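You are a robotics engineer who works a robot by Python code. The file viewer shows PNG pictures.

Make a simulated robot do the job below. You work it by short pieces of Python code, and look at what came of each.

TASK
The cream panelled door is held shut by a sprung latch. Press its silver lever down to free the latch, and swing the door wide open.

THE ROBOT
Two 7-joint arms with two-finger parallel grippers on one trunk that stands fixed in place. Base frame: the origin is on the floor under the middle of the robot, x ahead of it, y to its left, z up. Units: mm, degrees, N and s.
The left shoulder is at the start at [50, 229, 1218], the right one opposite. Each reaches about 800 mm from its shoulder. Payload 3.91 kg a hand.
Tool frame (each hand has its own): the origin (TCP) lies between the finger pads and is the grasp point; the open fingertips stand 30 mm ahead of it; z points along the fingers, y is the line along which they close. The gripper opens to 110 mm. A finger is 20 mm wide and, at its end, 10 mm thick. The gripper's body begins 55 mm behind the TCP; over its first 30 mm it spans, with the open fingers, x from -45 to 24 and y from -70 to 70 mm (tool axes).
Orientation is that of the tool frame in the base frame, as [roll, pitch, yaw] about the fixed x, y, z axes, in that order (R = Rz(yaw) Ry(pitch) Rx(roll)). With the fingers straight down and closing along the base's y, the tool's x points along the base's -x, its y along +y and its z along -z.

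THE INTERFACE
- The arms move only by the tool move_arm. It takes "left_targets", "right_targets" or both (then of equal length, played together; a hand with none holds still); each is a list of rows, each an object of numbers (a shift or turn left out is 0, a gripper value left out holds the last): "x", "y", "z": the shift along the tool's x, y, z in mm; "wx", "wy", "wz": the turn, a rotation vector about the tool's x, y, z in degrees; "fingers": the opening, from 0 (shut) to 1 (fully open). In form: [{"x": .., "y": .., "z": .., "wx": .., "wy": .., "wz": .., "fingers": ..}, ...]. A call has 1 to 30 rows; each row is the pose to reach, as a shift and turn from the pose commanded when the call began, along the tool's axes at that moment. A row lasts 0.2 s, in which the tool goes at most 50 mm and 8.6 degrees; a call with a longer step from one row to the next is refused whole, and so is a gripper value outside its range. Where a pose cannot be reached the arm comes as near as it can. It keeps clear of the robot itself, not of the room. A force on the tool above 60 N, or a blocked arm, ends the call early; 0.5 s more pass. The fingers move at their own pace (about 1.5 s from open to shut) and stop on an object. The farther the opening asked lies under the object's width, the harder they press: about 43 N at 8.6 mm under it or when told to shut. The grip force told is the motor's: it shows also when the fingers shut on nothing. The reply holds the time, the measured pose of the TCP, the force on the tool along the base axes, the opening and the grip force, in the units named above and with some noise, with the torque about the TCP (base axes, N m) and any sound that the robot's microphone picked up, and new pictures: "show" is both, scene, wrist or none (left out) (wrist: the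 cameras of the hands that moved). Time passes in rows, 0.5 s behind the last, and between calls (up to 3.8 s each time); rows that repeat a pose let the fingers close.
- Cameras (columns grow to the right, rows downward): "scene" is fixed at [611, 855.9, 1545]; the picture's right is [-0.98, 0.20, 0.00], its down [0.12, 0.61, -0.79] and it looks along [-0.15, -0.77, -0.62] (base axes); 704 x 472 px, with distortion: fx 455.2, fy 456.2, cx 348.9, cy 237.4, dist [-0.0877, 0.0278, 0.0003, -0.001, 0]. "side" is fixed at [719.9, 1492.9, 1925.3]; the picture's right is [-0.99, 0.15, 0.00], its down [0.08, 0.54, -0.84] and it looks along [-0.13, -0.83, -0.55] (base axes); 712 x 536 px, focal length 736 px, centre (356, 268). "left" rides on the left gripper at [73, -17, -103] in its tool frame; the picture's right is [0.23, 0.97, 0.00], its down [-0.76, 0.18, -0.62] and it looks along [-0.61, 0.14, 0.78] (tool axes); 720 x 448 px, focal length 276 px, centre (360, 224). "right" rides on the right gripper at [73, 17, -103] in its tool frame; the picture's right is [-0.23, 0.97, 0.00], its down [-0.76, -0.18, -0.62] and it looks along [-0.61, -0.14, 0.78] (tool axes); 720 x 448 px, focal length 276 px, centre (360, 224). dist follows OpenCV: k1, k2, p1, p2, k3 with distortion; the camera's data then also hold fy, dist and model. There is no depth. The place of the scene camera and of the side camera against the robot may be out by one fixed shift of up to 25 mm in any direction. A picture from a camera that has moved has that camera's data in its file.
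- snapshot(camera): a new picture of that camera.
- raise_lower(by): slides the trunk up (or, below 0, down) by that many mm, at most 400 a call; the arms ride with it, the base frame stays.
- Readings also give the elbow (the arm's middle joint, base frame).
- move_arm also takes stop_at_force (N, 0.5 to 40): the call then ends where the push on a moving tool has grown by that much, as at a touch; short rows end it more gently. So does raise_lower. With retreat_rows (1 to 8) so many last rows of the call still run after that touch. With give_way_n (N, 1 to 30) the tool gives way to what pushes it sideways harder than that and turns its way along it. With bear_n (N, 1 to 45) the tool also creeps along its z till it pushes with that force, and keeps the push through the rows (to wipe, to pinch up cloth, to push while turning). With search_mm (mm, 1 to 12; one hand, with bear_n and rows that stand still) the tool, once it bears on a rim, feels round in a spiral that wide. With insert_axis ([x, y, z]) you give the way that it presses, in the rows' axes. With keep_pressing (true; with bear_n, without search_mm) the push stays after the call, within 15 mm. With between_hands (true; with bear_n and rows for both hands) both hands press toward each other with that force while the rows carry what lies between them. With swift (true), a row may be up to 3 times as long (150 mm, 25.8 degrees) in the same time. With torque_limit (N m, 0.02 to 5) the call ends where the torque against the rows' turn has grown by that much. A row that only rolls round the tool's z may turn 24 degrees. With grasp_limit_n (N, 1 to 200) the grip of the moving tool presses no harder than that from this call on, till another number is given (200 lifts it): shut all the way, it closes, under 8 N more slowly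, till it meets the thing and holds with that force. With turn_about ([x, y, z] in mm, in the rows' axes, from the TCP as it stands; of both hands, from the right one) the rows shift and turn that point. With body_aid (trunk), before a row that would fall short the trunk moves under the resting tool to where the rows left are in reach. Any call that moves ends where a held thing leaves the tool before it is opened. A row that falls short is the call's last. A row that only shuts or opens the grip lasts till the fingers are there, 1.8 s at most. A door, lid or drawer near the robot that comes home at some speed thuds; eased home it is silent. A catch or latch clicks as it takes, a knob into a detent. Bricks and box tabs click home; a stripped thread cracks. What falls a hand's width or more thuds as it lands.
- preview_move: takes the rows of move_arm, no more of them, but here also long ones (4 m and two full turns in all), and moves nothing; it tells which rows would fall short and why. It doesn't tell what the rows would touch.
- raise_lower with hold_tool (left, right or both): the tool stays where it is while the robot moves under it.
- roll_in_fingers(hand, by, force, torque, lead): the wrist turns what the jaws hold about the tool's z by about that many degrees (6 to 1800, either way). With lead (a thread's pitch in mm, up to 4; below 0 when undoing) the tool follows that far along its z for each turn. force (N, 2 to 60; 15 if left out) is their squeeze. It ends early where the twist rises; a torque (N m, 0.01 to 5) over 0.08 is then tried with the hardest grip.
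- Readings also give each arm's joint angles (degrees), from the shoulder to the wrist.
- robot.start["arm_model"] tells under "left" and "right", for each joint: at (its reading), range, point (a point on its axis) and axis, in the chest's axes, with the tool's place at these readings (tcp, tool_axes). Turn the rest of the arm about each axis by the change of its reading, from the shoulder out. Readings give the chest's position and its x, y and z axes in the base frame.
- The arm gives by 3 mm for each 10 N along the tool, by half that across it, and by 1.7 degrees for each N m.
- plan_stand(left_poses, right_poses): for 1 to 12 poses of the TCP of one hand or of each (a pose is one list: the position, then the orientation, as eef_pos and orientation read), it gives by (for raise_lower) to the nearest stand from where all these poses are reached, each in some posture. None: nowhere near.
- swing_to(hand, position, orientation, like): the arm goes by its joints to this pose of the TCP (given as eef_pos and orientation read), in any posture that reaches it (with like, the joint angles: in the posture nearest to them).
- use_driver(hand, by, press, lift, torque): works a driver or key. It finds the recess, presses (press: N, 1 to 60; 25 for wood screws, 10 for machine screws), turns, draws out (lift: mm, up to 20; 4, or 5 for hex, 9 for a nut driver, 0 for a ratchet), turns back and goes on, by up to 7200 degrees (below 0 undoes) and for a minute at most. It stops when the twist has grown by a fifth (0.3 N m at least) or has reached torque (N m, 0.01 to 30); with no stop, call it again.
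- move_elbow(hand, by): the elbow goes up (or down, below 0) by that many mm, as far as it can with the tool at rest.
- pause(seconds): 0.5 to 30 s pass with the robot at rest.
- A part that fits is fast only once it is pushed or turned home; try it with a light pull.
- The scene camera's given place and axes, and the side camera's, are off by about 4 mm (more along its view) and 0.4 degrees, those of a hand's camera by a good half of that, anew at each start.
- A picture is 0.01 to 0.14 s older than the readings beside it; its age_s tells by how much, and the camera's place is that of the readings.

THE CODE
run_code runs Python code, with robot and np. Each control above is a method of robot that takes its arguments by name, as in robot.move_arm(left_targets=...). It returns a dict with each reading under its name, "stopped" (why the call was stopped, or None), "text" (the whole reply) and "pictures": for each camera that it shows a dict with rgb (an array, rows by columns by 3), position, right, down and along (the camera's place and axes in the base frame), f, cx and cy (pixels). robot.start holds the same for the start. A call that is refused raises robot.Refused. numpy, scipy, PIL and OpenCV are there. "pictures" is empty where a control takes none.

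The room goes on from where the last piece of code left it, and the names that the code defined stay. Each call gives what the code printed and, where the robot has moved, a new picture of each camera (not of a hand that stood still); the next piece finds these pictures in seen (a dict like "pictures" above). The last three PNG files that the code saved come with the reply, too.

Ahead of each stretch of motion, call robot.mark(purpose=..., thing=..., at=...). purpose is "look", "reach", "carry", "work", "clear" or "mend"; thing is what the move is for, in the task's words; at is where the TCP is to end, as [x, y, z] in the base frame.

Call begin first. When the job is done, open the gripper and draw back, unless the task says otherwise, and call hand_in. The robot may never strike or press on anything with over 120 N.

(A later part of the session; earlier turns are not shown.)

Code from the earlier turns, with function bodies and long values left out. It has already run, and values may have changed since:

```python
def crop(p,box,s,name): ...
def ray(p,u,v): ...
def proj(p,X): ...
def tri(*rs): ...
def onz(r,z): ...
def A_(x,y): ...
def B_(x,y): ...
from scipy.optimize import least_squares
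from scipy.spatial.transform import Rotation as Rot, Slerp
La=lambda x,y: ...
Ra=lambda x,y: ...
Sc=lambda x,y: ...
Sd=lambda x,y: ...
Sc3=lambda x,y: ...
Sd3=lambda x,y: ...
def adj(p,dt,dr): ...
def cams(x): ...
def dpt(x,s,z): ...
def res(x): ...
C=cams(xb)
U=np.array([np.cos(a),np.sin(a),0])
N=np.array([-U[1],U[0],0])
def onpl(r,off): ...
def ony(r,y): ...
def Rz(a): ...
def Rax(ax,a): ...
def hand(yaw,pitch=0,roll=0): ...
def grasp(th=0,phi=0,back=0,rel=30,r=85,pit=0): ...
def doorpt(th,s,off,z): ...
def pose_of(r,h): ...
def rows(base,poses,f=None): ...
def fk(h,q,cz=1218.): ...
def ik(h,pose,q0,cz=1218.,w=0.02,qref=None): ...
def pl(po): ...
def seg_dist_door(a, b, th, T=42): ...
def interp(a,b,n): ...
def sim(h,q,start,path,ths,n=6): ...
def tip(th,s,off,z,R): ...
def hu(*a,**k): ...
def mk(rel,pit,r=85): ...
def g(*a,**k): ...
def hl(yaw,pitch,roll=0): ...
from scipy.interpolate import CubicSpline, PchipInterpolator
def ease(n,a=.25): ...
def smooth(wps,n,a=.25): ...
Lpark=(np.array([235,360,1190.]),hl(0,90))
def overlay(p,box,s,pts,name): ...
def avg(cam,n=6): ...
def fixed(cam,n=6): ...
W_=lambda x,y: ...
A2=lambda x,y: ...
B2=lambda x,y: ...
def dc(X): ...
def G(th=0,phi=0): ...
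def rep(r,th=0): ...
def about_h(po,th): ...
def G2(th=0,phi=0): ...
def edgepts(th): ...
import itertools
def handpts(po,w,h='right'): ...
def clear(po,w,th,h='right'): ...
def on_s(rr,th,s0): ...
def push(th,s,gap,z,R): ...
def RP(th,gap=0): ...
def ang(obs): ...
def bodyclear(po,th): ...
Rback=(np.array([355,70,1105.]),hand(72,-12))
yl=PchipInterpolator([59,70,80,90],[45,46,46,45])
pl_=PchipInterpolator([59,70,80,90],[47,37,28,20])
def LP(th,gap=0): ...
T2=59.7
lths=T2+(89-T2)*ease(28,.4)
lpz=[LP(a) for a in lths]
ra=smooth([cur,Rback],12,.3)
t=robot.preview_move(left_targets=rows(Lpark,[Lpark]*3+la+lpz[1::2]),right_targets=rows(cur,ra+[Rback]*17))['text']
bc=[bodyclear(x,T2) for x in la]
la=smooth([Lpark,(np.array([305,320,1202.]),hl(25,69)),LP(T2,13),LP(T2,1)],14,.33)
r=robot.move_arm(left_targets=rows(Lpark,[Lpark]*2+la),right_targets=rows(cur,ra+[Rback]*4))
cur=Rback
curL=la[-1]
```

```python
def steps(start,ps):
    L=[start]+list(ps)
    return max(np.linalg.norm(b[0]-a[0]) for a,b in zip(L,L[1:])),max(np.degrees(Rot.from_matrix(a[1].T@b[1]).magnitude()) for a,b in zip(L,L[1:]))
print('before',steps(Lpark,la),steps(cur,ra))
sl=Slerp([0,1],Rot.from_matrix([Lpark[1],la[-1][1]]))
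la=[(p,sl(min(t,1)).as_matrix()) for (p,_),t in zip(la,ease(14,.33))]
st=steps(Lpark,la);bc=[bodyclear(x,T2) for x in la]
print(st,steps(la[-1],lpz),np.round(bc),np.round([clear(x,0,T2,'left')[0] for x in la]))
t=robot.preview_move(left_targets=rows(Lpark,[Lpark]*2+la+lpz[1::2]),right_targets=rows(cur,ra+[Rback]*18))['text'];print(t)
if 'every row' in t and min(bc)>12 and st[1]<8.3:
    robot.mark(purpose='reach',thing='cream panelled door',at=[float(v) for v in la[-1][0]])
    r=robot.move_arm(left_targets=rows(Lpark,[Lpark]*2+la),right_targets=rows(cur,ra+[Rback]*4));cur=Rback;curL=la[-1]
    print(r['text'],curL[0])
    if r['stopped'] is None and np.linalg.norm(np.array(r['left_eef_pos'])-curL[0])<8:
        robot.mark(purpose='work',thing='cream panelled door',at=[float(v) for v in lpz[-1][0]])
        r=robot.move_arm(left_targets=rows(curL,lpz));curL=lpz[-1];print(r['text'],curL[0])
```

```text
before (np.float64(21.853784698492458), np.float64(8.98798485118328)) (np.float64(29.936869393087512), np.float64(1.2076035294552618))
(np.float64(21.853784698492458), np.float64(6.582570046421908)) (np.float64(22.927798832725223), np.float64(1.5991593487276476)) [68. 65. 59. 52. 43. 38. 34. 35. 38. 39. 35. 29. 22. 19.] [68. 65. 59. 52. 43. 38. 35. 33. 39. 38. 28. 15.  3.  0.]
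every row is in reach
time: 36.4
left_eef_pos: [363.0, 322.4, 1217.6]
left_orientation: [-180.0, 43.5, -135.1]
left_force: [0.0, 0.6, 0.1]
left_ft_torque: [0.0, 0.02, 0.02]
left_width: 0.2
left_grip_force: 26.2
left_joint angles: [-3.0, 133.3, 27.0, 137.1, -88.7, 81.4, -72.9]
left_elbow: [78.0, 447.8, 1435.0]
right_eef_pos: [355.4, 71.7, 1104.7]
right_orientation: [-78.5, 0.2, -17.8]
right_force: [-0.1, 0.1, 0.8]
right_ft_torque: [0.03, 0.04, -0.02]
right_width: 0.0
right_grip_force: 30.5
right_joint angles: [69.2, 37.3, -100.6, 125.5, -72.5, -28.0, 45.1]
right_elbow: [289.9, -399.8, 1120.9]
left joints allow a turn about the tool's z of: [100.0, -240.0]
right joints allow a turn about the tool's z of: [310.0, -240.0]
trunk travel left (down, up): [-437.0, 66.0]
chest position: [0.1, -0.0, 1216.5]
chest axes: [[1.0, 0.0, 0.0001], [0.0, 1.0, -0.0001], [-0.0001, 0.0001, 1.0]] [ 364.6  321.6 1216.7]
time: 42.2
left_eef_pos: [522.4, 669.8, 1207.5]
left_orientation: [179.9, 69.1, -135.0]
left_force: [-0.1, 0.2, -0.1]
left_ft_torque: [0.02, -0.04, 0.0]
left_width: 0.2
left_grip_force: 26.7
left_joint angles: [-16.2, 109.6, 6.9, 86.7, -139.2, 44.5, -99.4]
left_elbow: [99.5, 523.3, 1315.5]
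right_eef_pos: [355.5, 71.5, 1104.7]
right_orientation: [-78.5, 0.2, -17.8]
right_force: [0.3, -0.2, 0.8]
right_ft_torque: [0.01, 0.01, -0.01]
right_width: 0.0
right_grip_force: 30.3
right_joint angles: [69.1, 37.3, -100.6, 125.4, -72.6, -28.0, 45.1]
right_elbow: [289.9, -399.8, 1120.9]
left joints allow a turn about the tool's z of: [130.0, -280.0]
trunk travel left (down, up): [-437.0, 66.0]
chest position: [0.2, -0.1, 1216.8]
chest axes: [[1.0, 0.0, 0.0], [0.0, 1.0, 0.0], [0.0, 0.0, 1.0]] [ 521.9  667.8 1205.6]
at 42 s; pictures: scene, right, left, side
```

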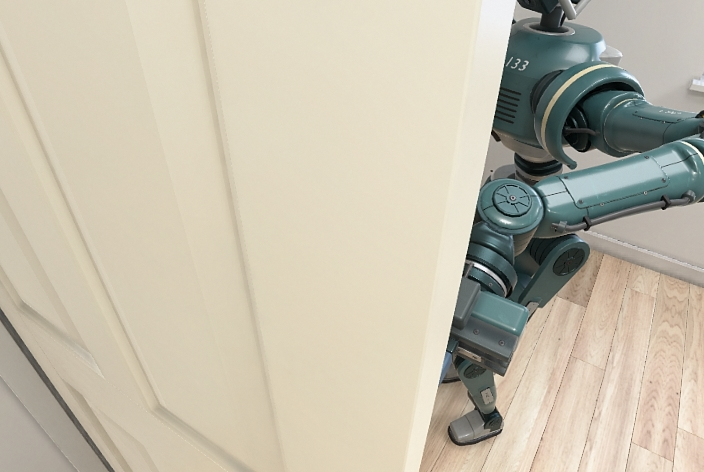

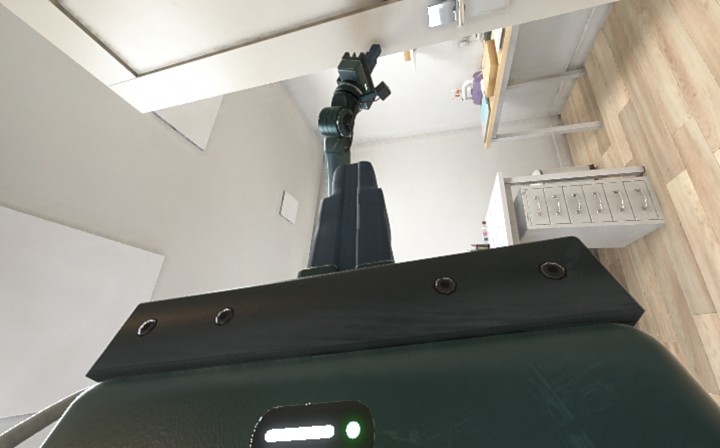

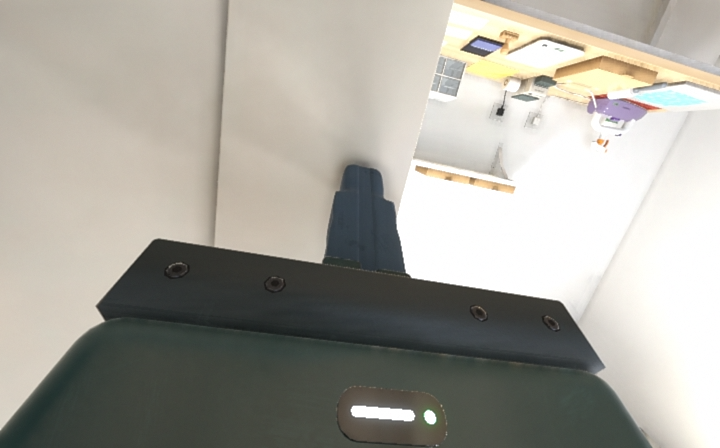

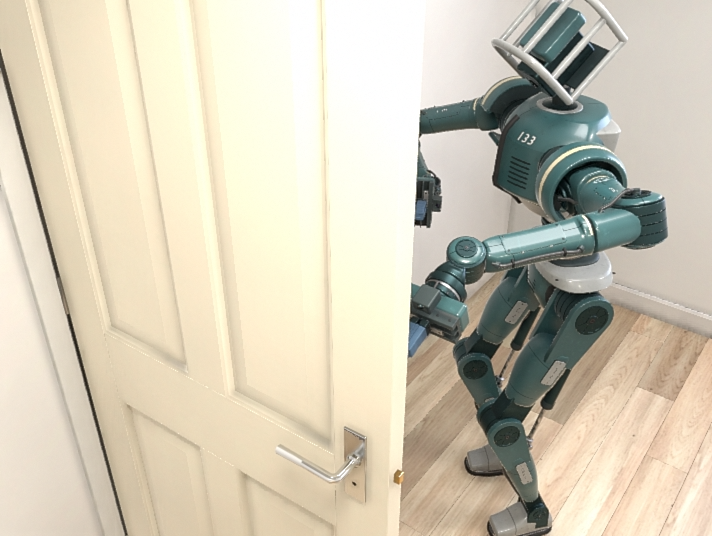

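```python
Lend=(curL[0]-170*(Rz(-89)@N),hl(45,28))
ps=smooth([curL,Lend],9,.3)
robot.mark(purpose='clear',thing='cream panelled door',at=[float(v) for v in Lend[0]])
r=robot.move_arm(left_targets=rows(curL,ps,[0]+[1]*8),right_targets=rows(cur,[cur]*9,1.))
print(r['text'])
print(ang([('side',(70.5,56,1020),(334,479)),('side',(183,57,1017),(277,449))]))
a=fixed('side',3)
overlay(a,(240,380,440,536),5,[doorpt(89,70.5,56,1020),doorpt(89,183,57,1017)],'a.png')
```

```text
time: 44.4
left_eef_pos: [403.5, 546.4, 1207.5]
left_orientation: [-179.8, 62.2, -134.8]
left_force: [0.0, 0.0, 0.4]
left_ft_torque: [0.01, 0.03, -0.04]
left_width: 110.4
left_grip_force: 0.0
left_joint angles: [29.0, 117.9, -28.6, 124.8, -131.9, 62.1, -92.2]
left_elbow: [-0.0, 506.7, 1345.7]
right_eef_pos: [355.7, 72.5, 1104.5]
right_orientation: [-78.5, 0.2, -18.1]
right_force: [0.0, -0.7, -0.7]
right_ft_torque: [-0.02, -0.02, -0.01]
right_width: 110.2
right_grip_force: 0.1
right_joint angles: [68.9, 37.1, -100.7, 125.6, -71.8, -28.5, 43.9]
right_elbow: [286.1, -397.4, 1119.1]
left joints allow a turn about the tool's z of: [110.0, -280.0]
right joints allow a turn about the tool's z of: [310.0, -240.0]
trunk travel left (down, up): [-437.0, 66.0]
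chest position: [0.1, -0.2, 1217.2]
chest axes: [[1.0, 0.0, 0.0001], [0.0, 1.0, 0.0], [-0.0001, 0.0, 1.0]]
(array([88.5]), array([0.9, 0.8, 0.6, 1. ]))
at 44 s; pictures: scene, right, left, side, a.png
```

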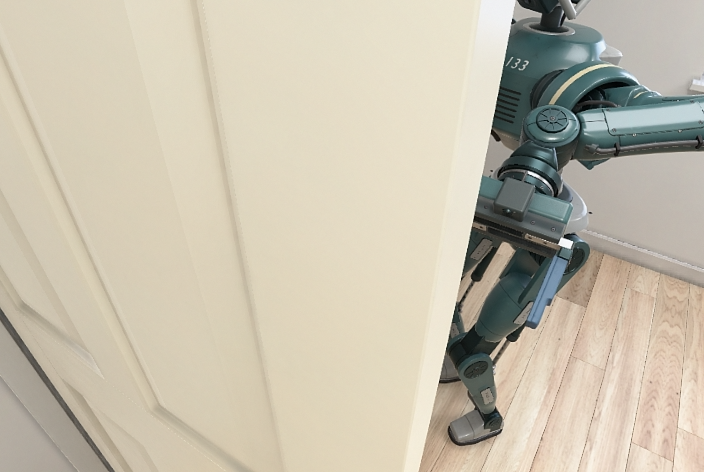

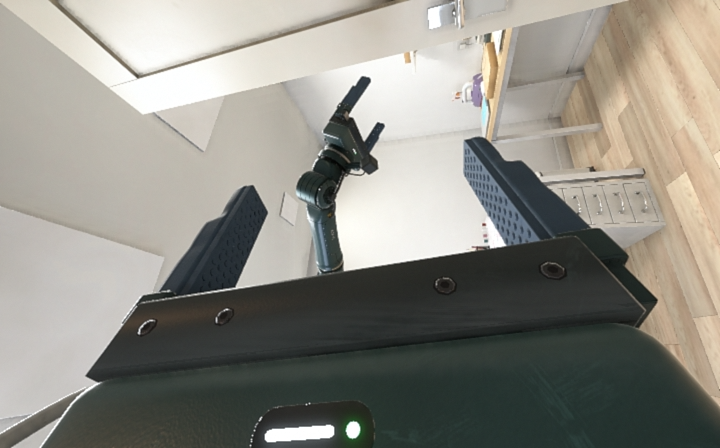

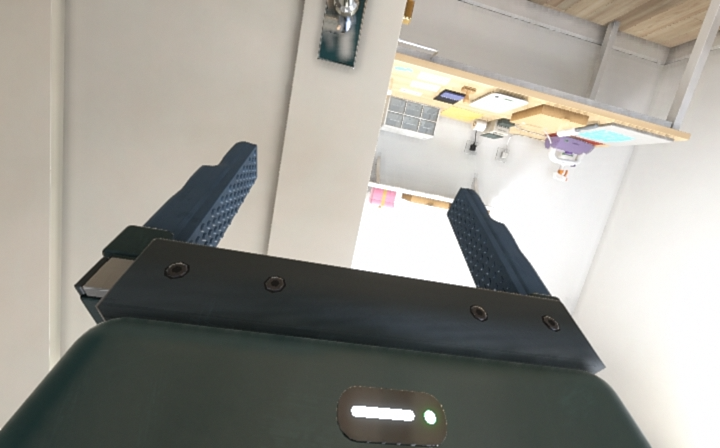

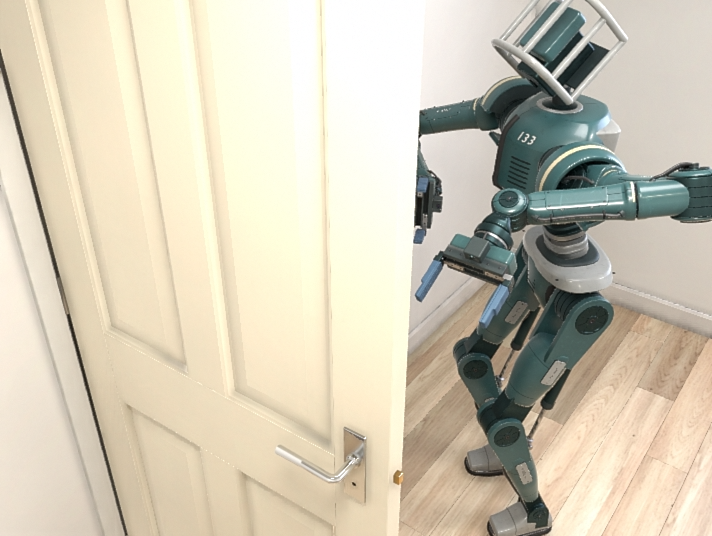

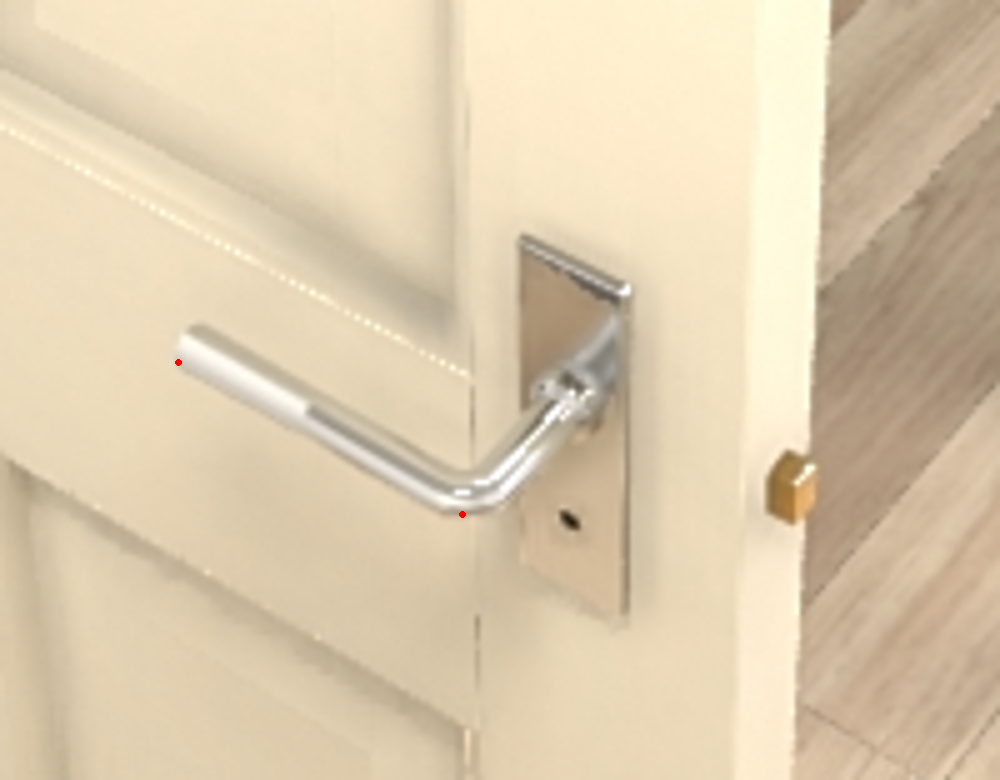

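Request:
hand_in()

```text
Handed in.
```

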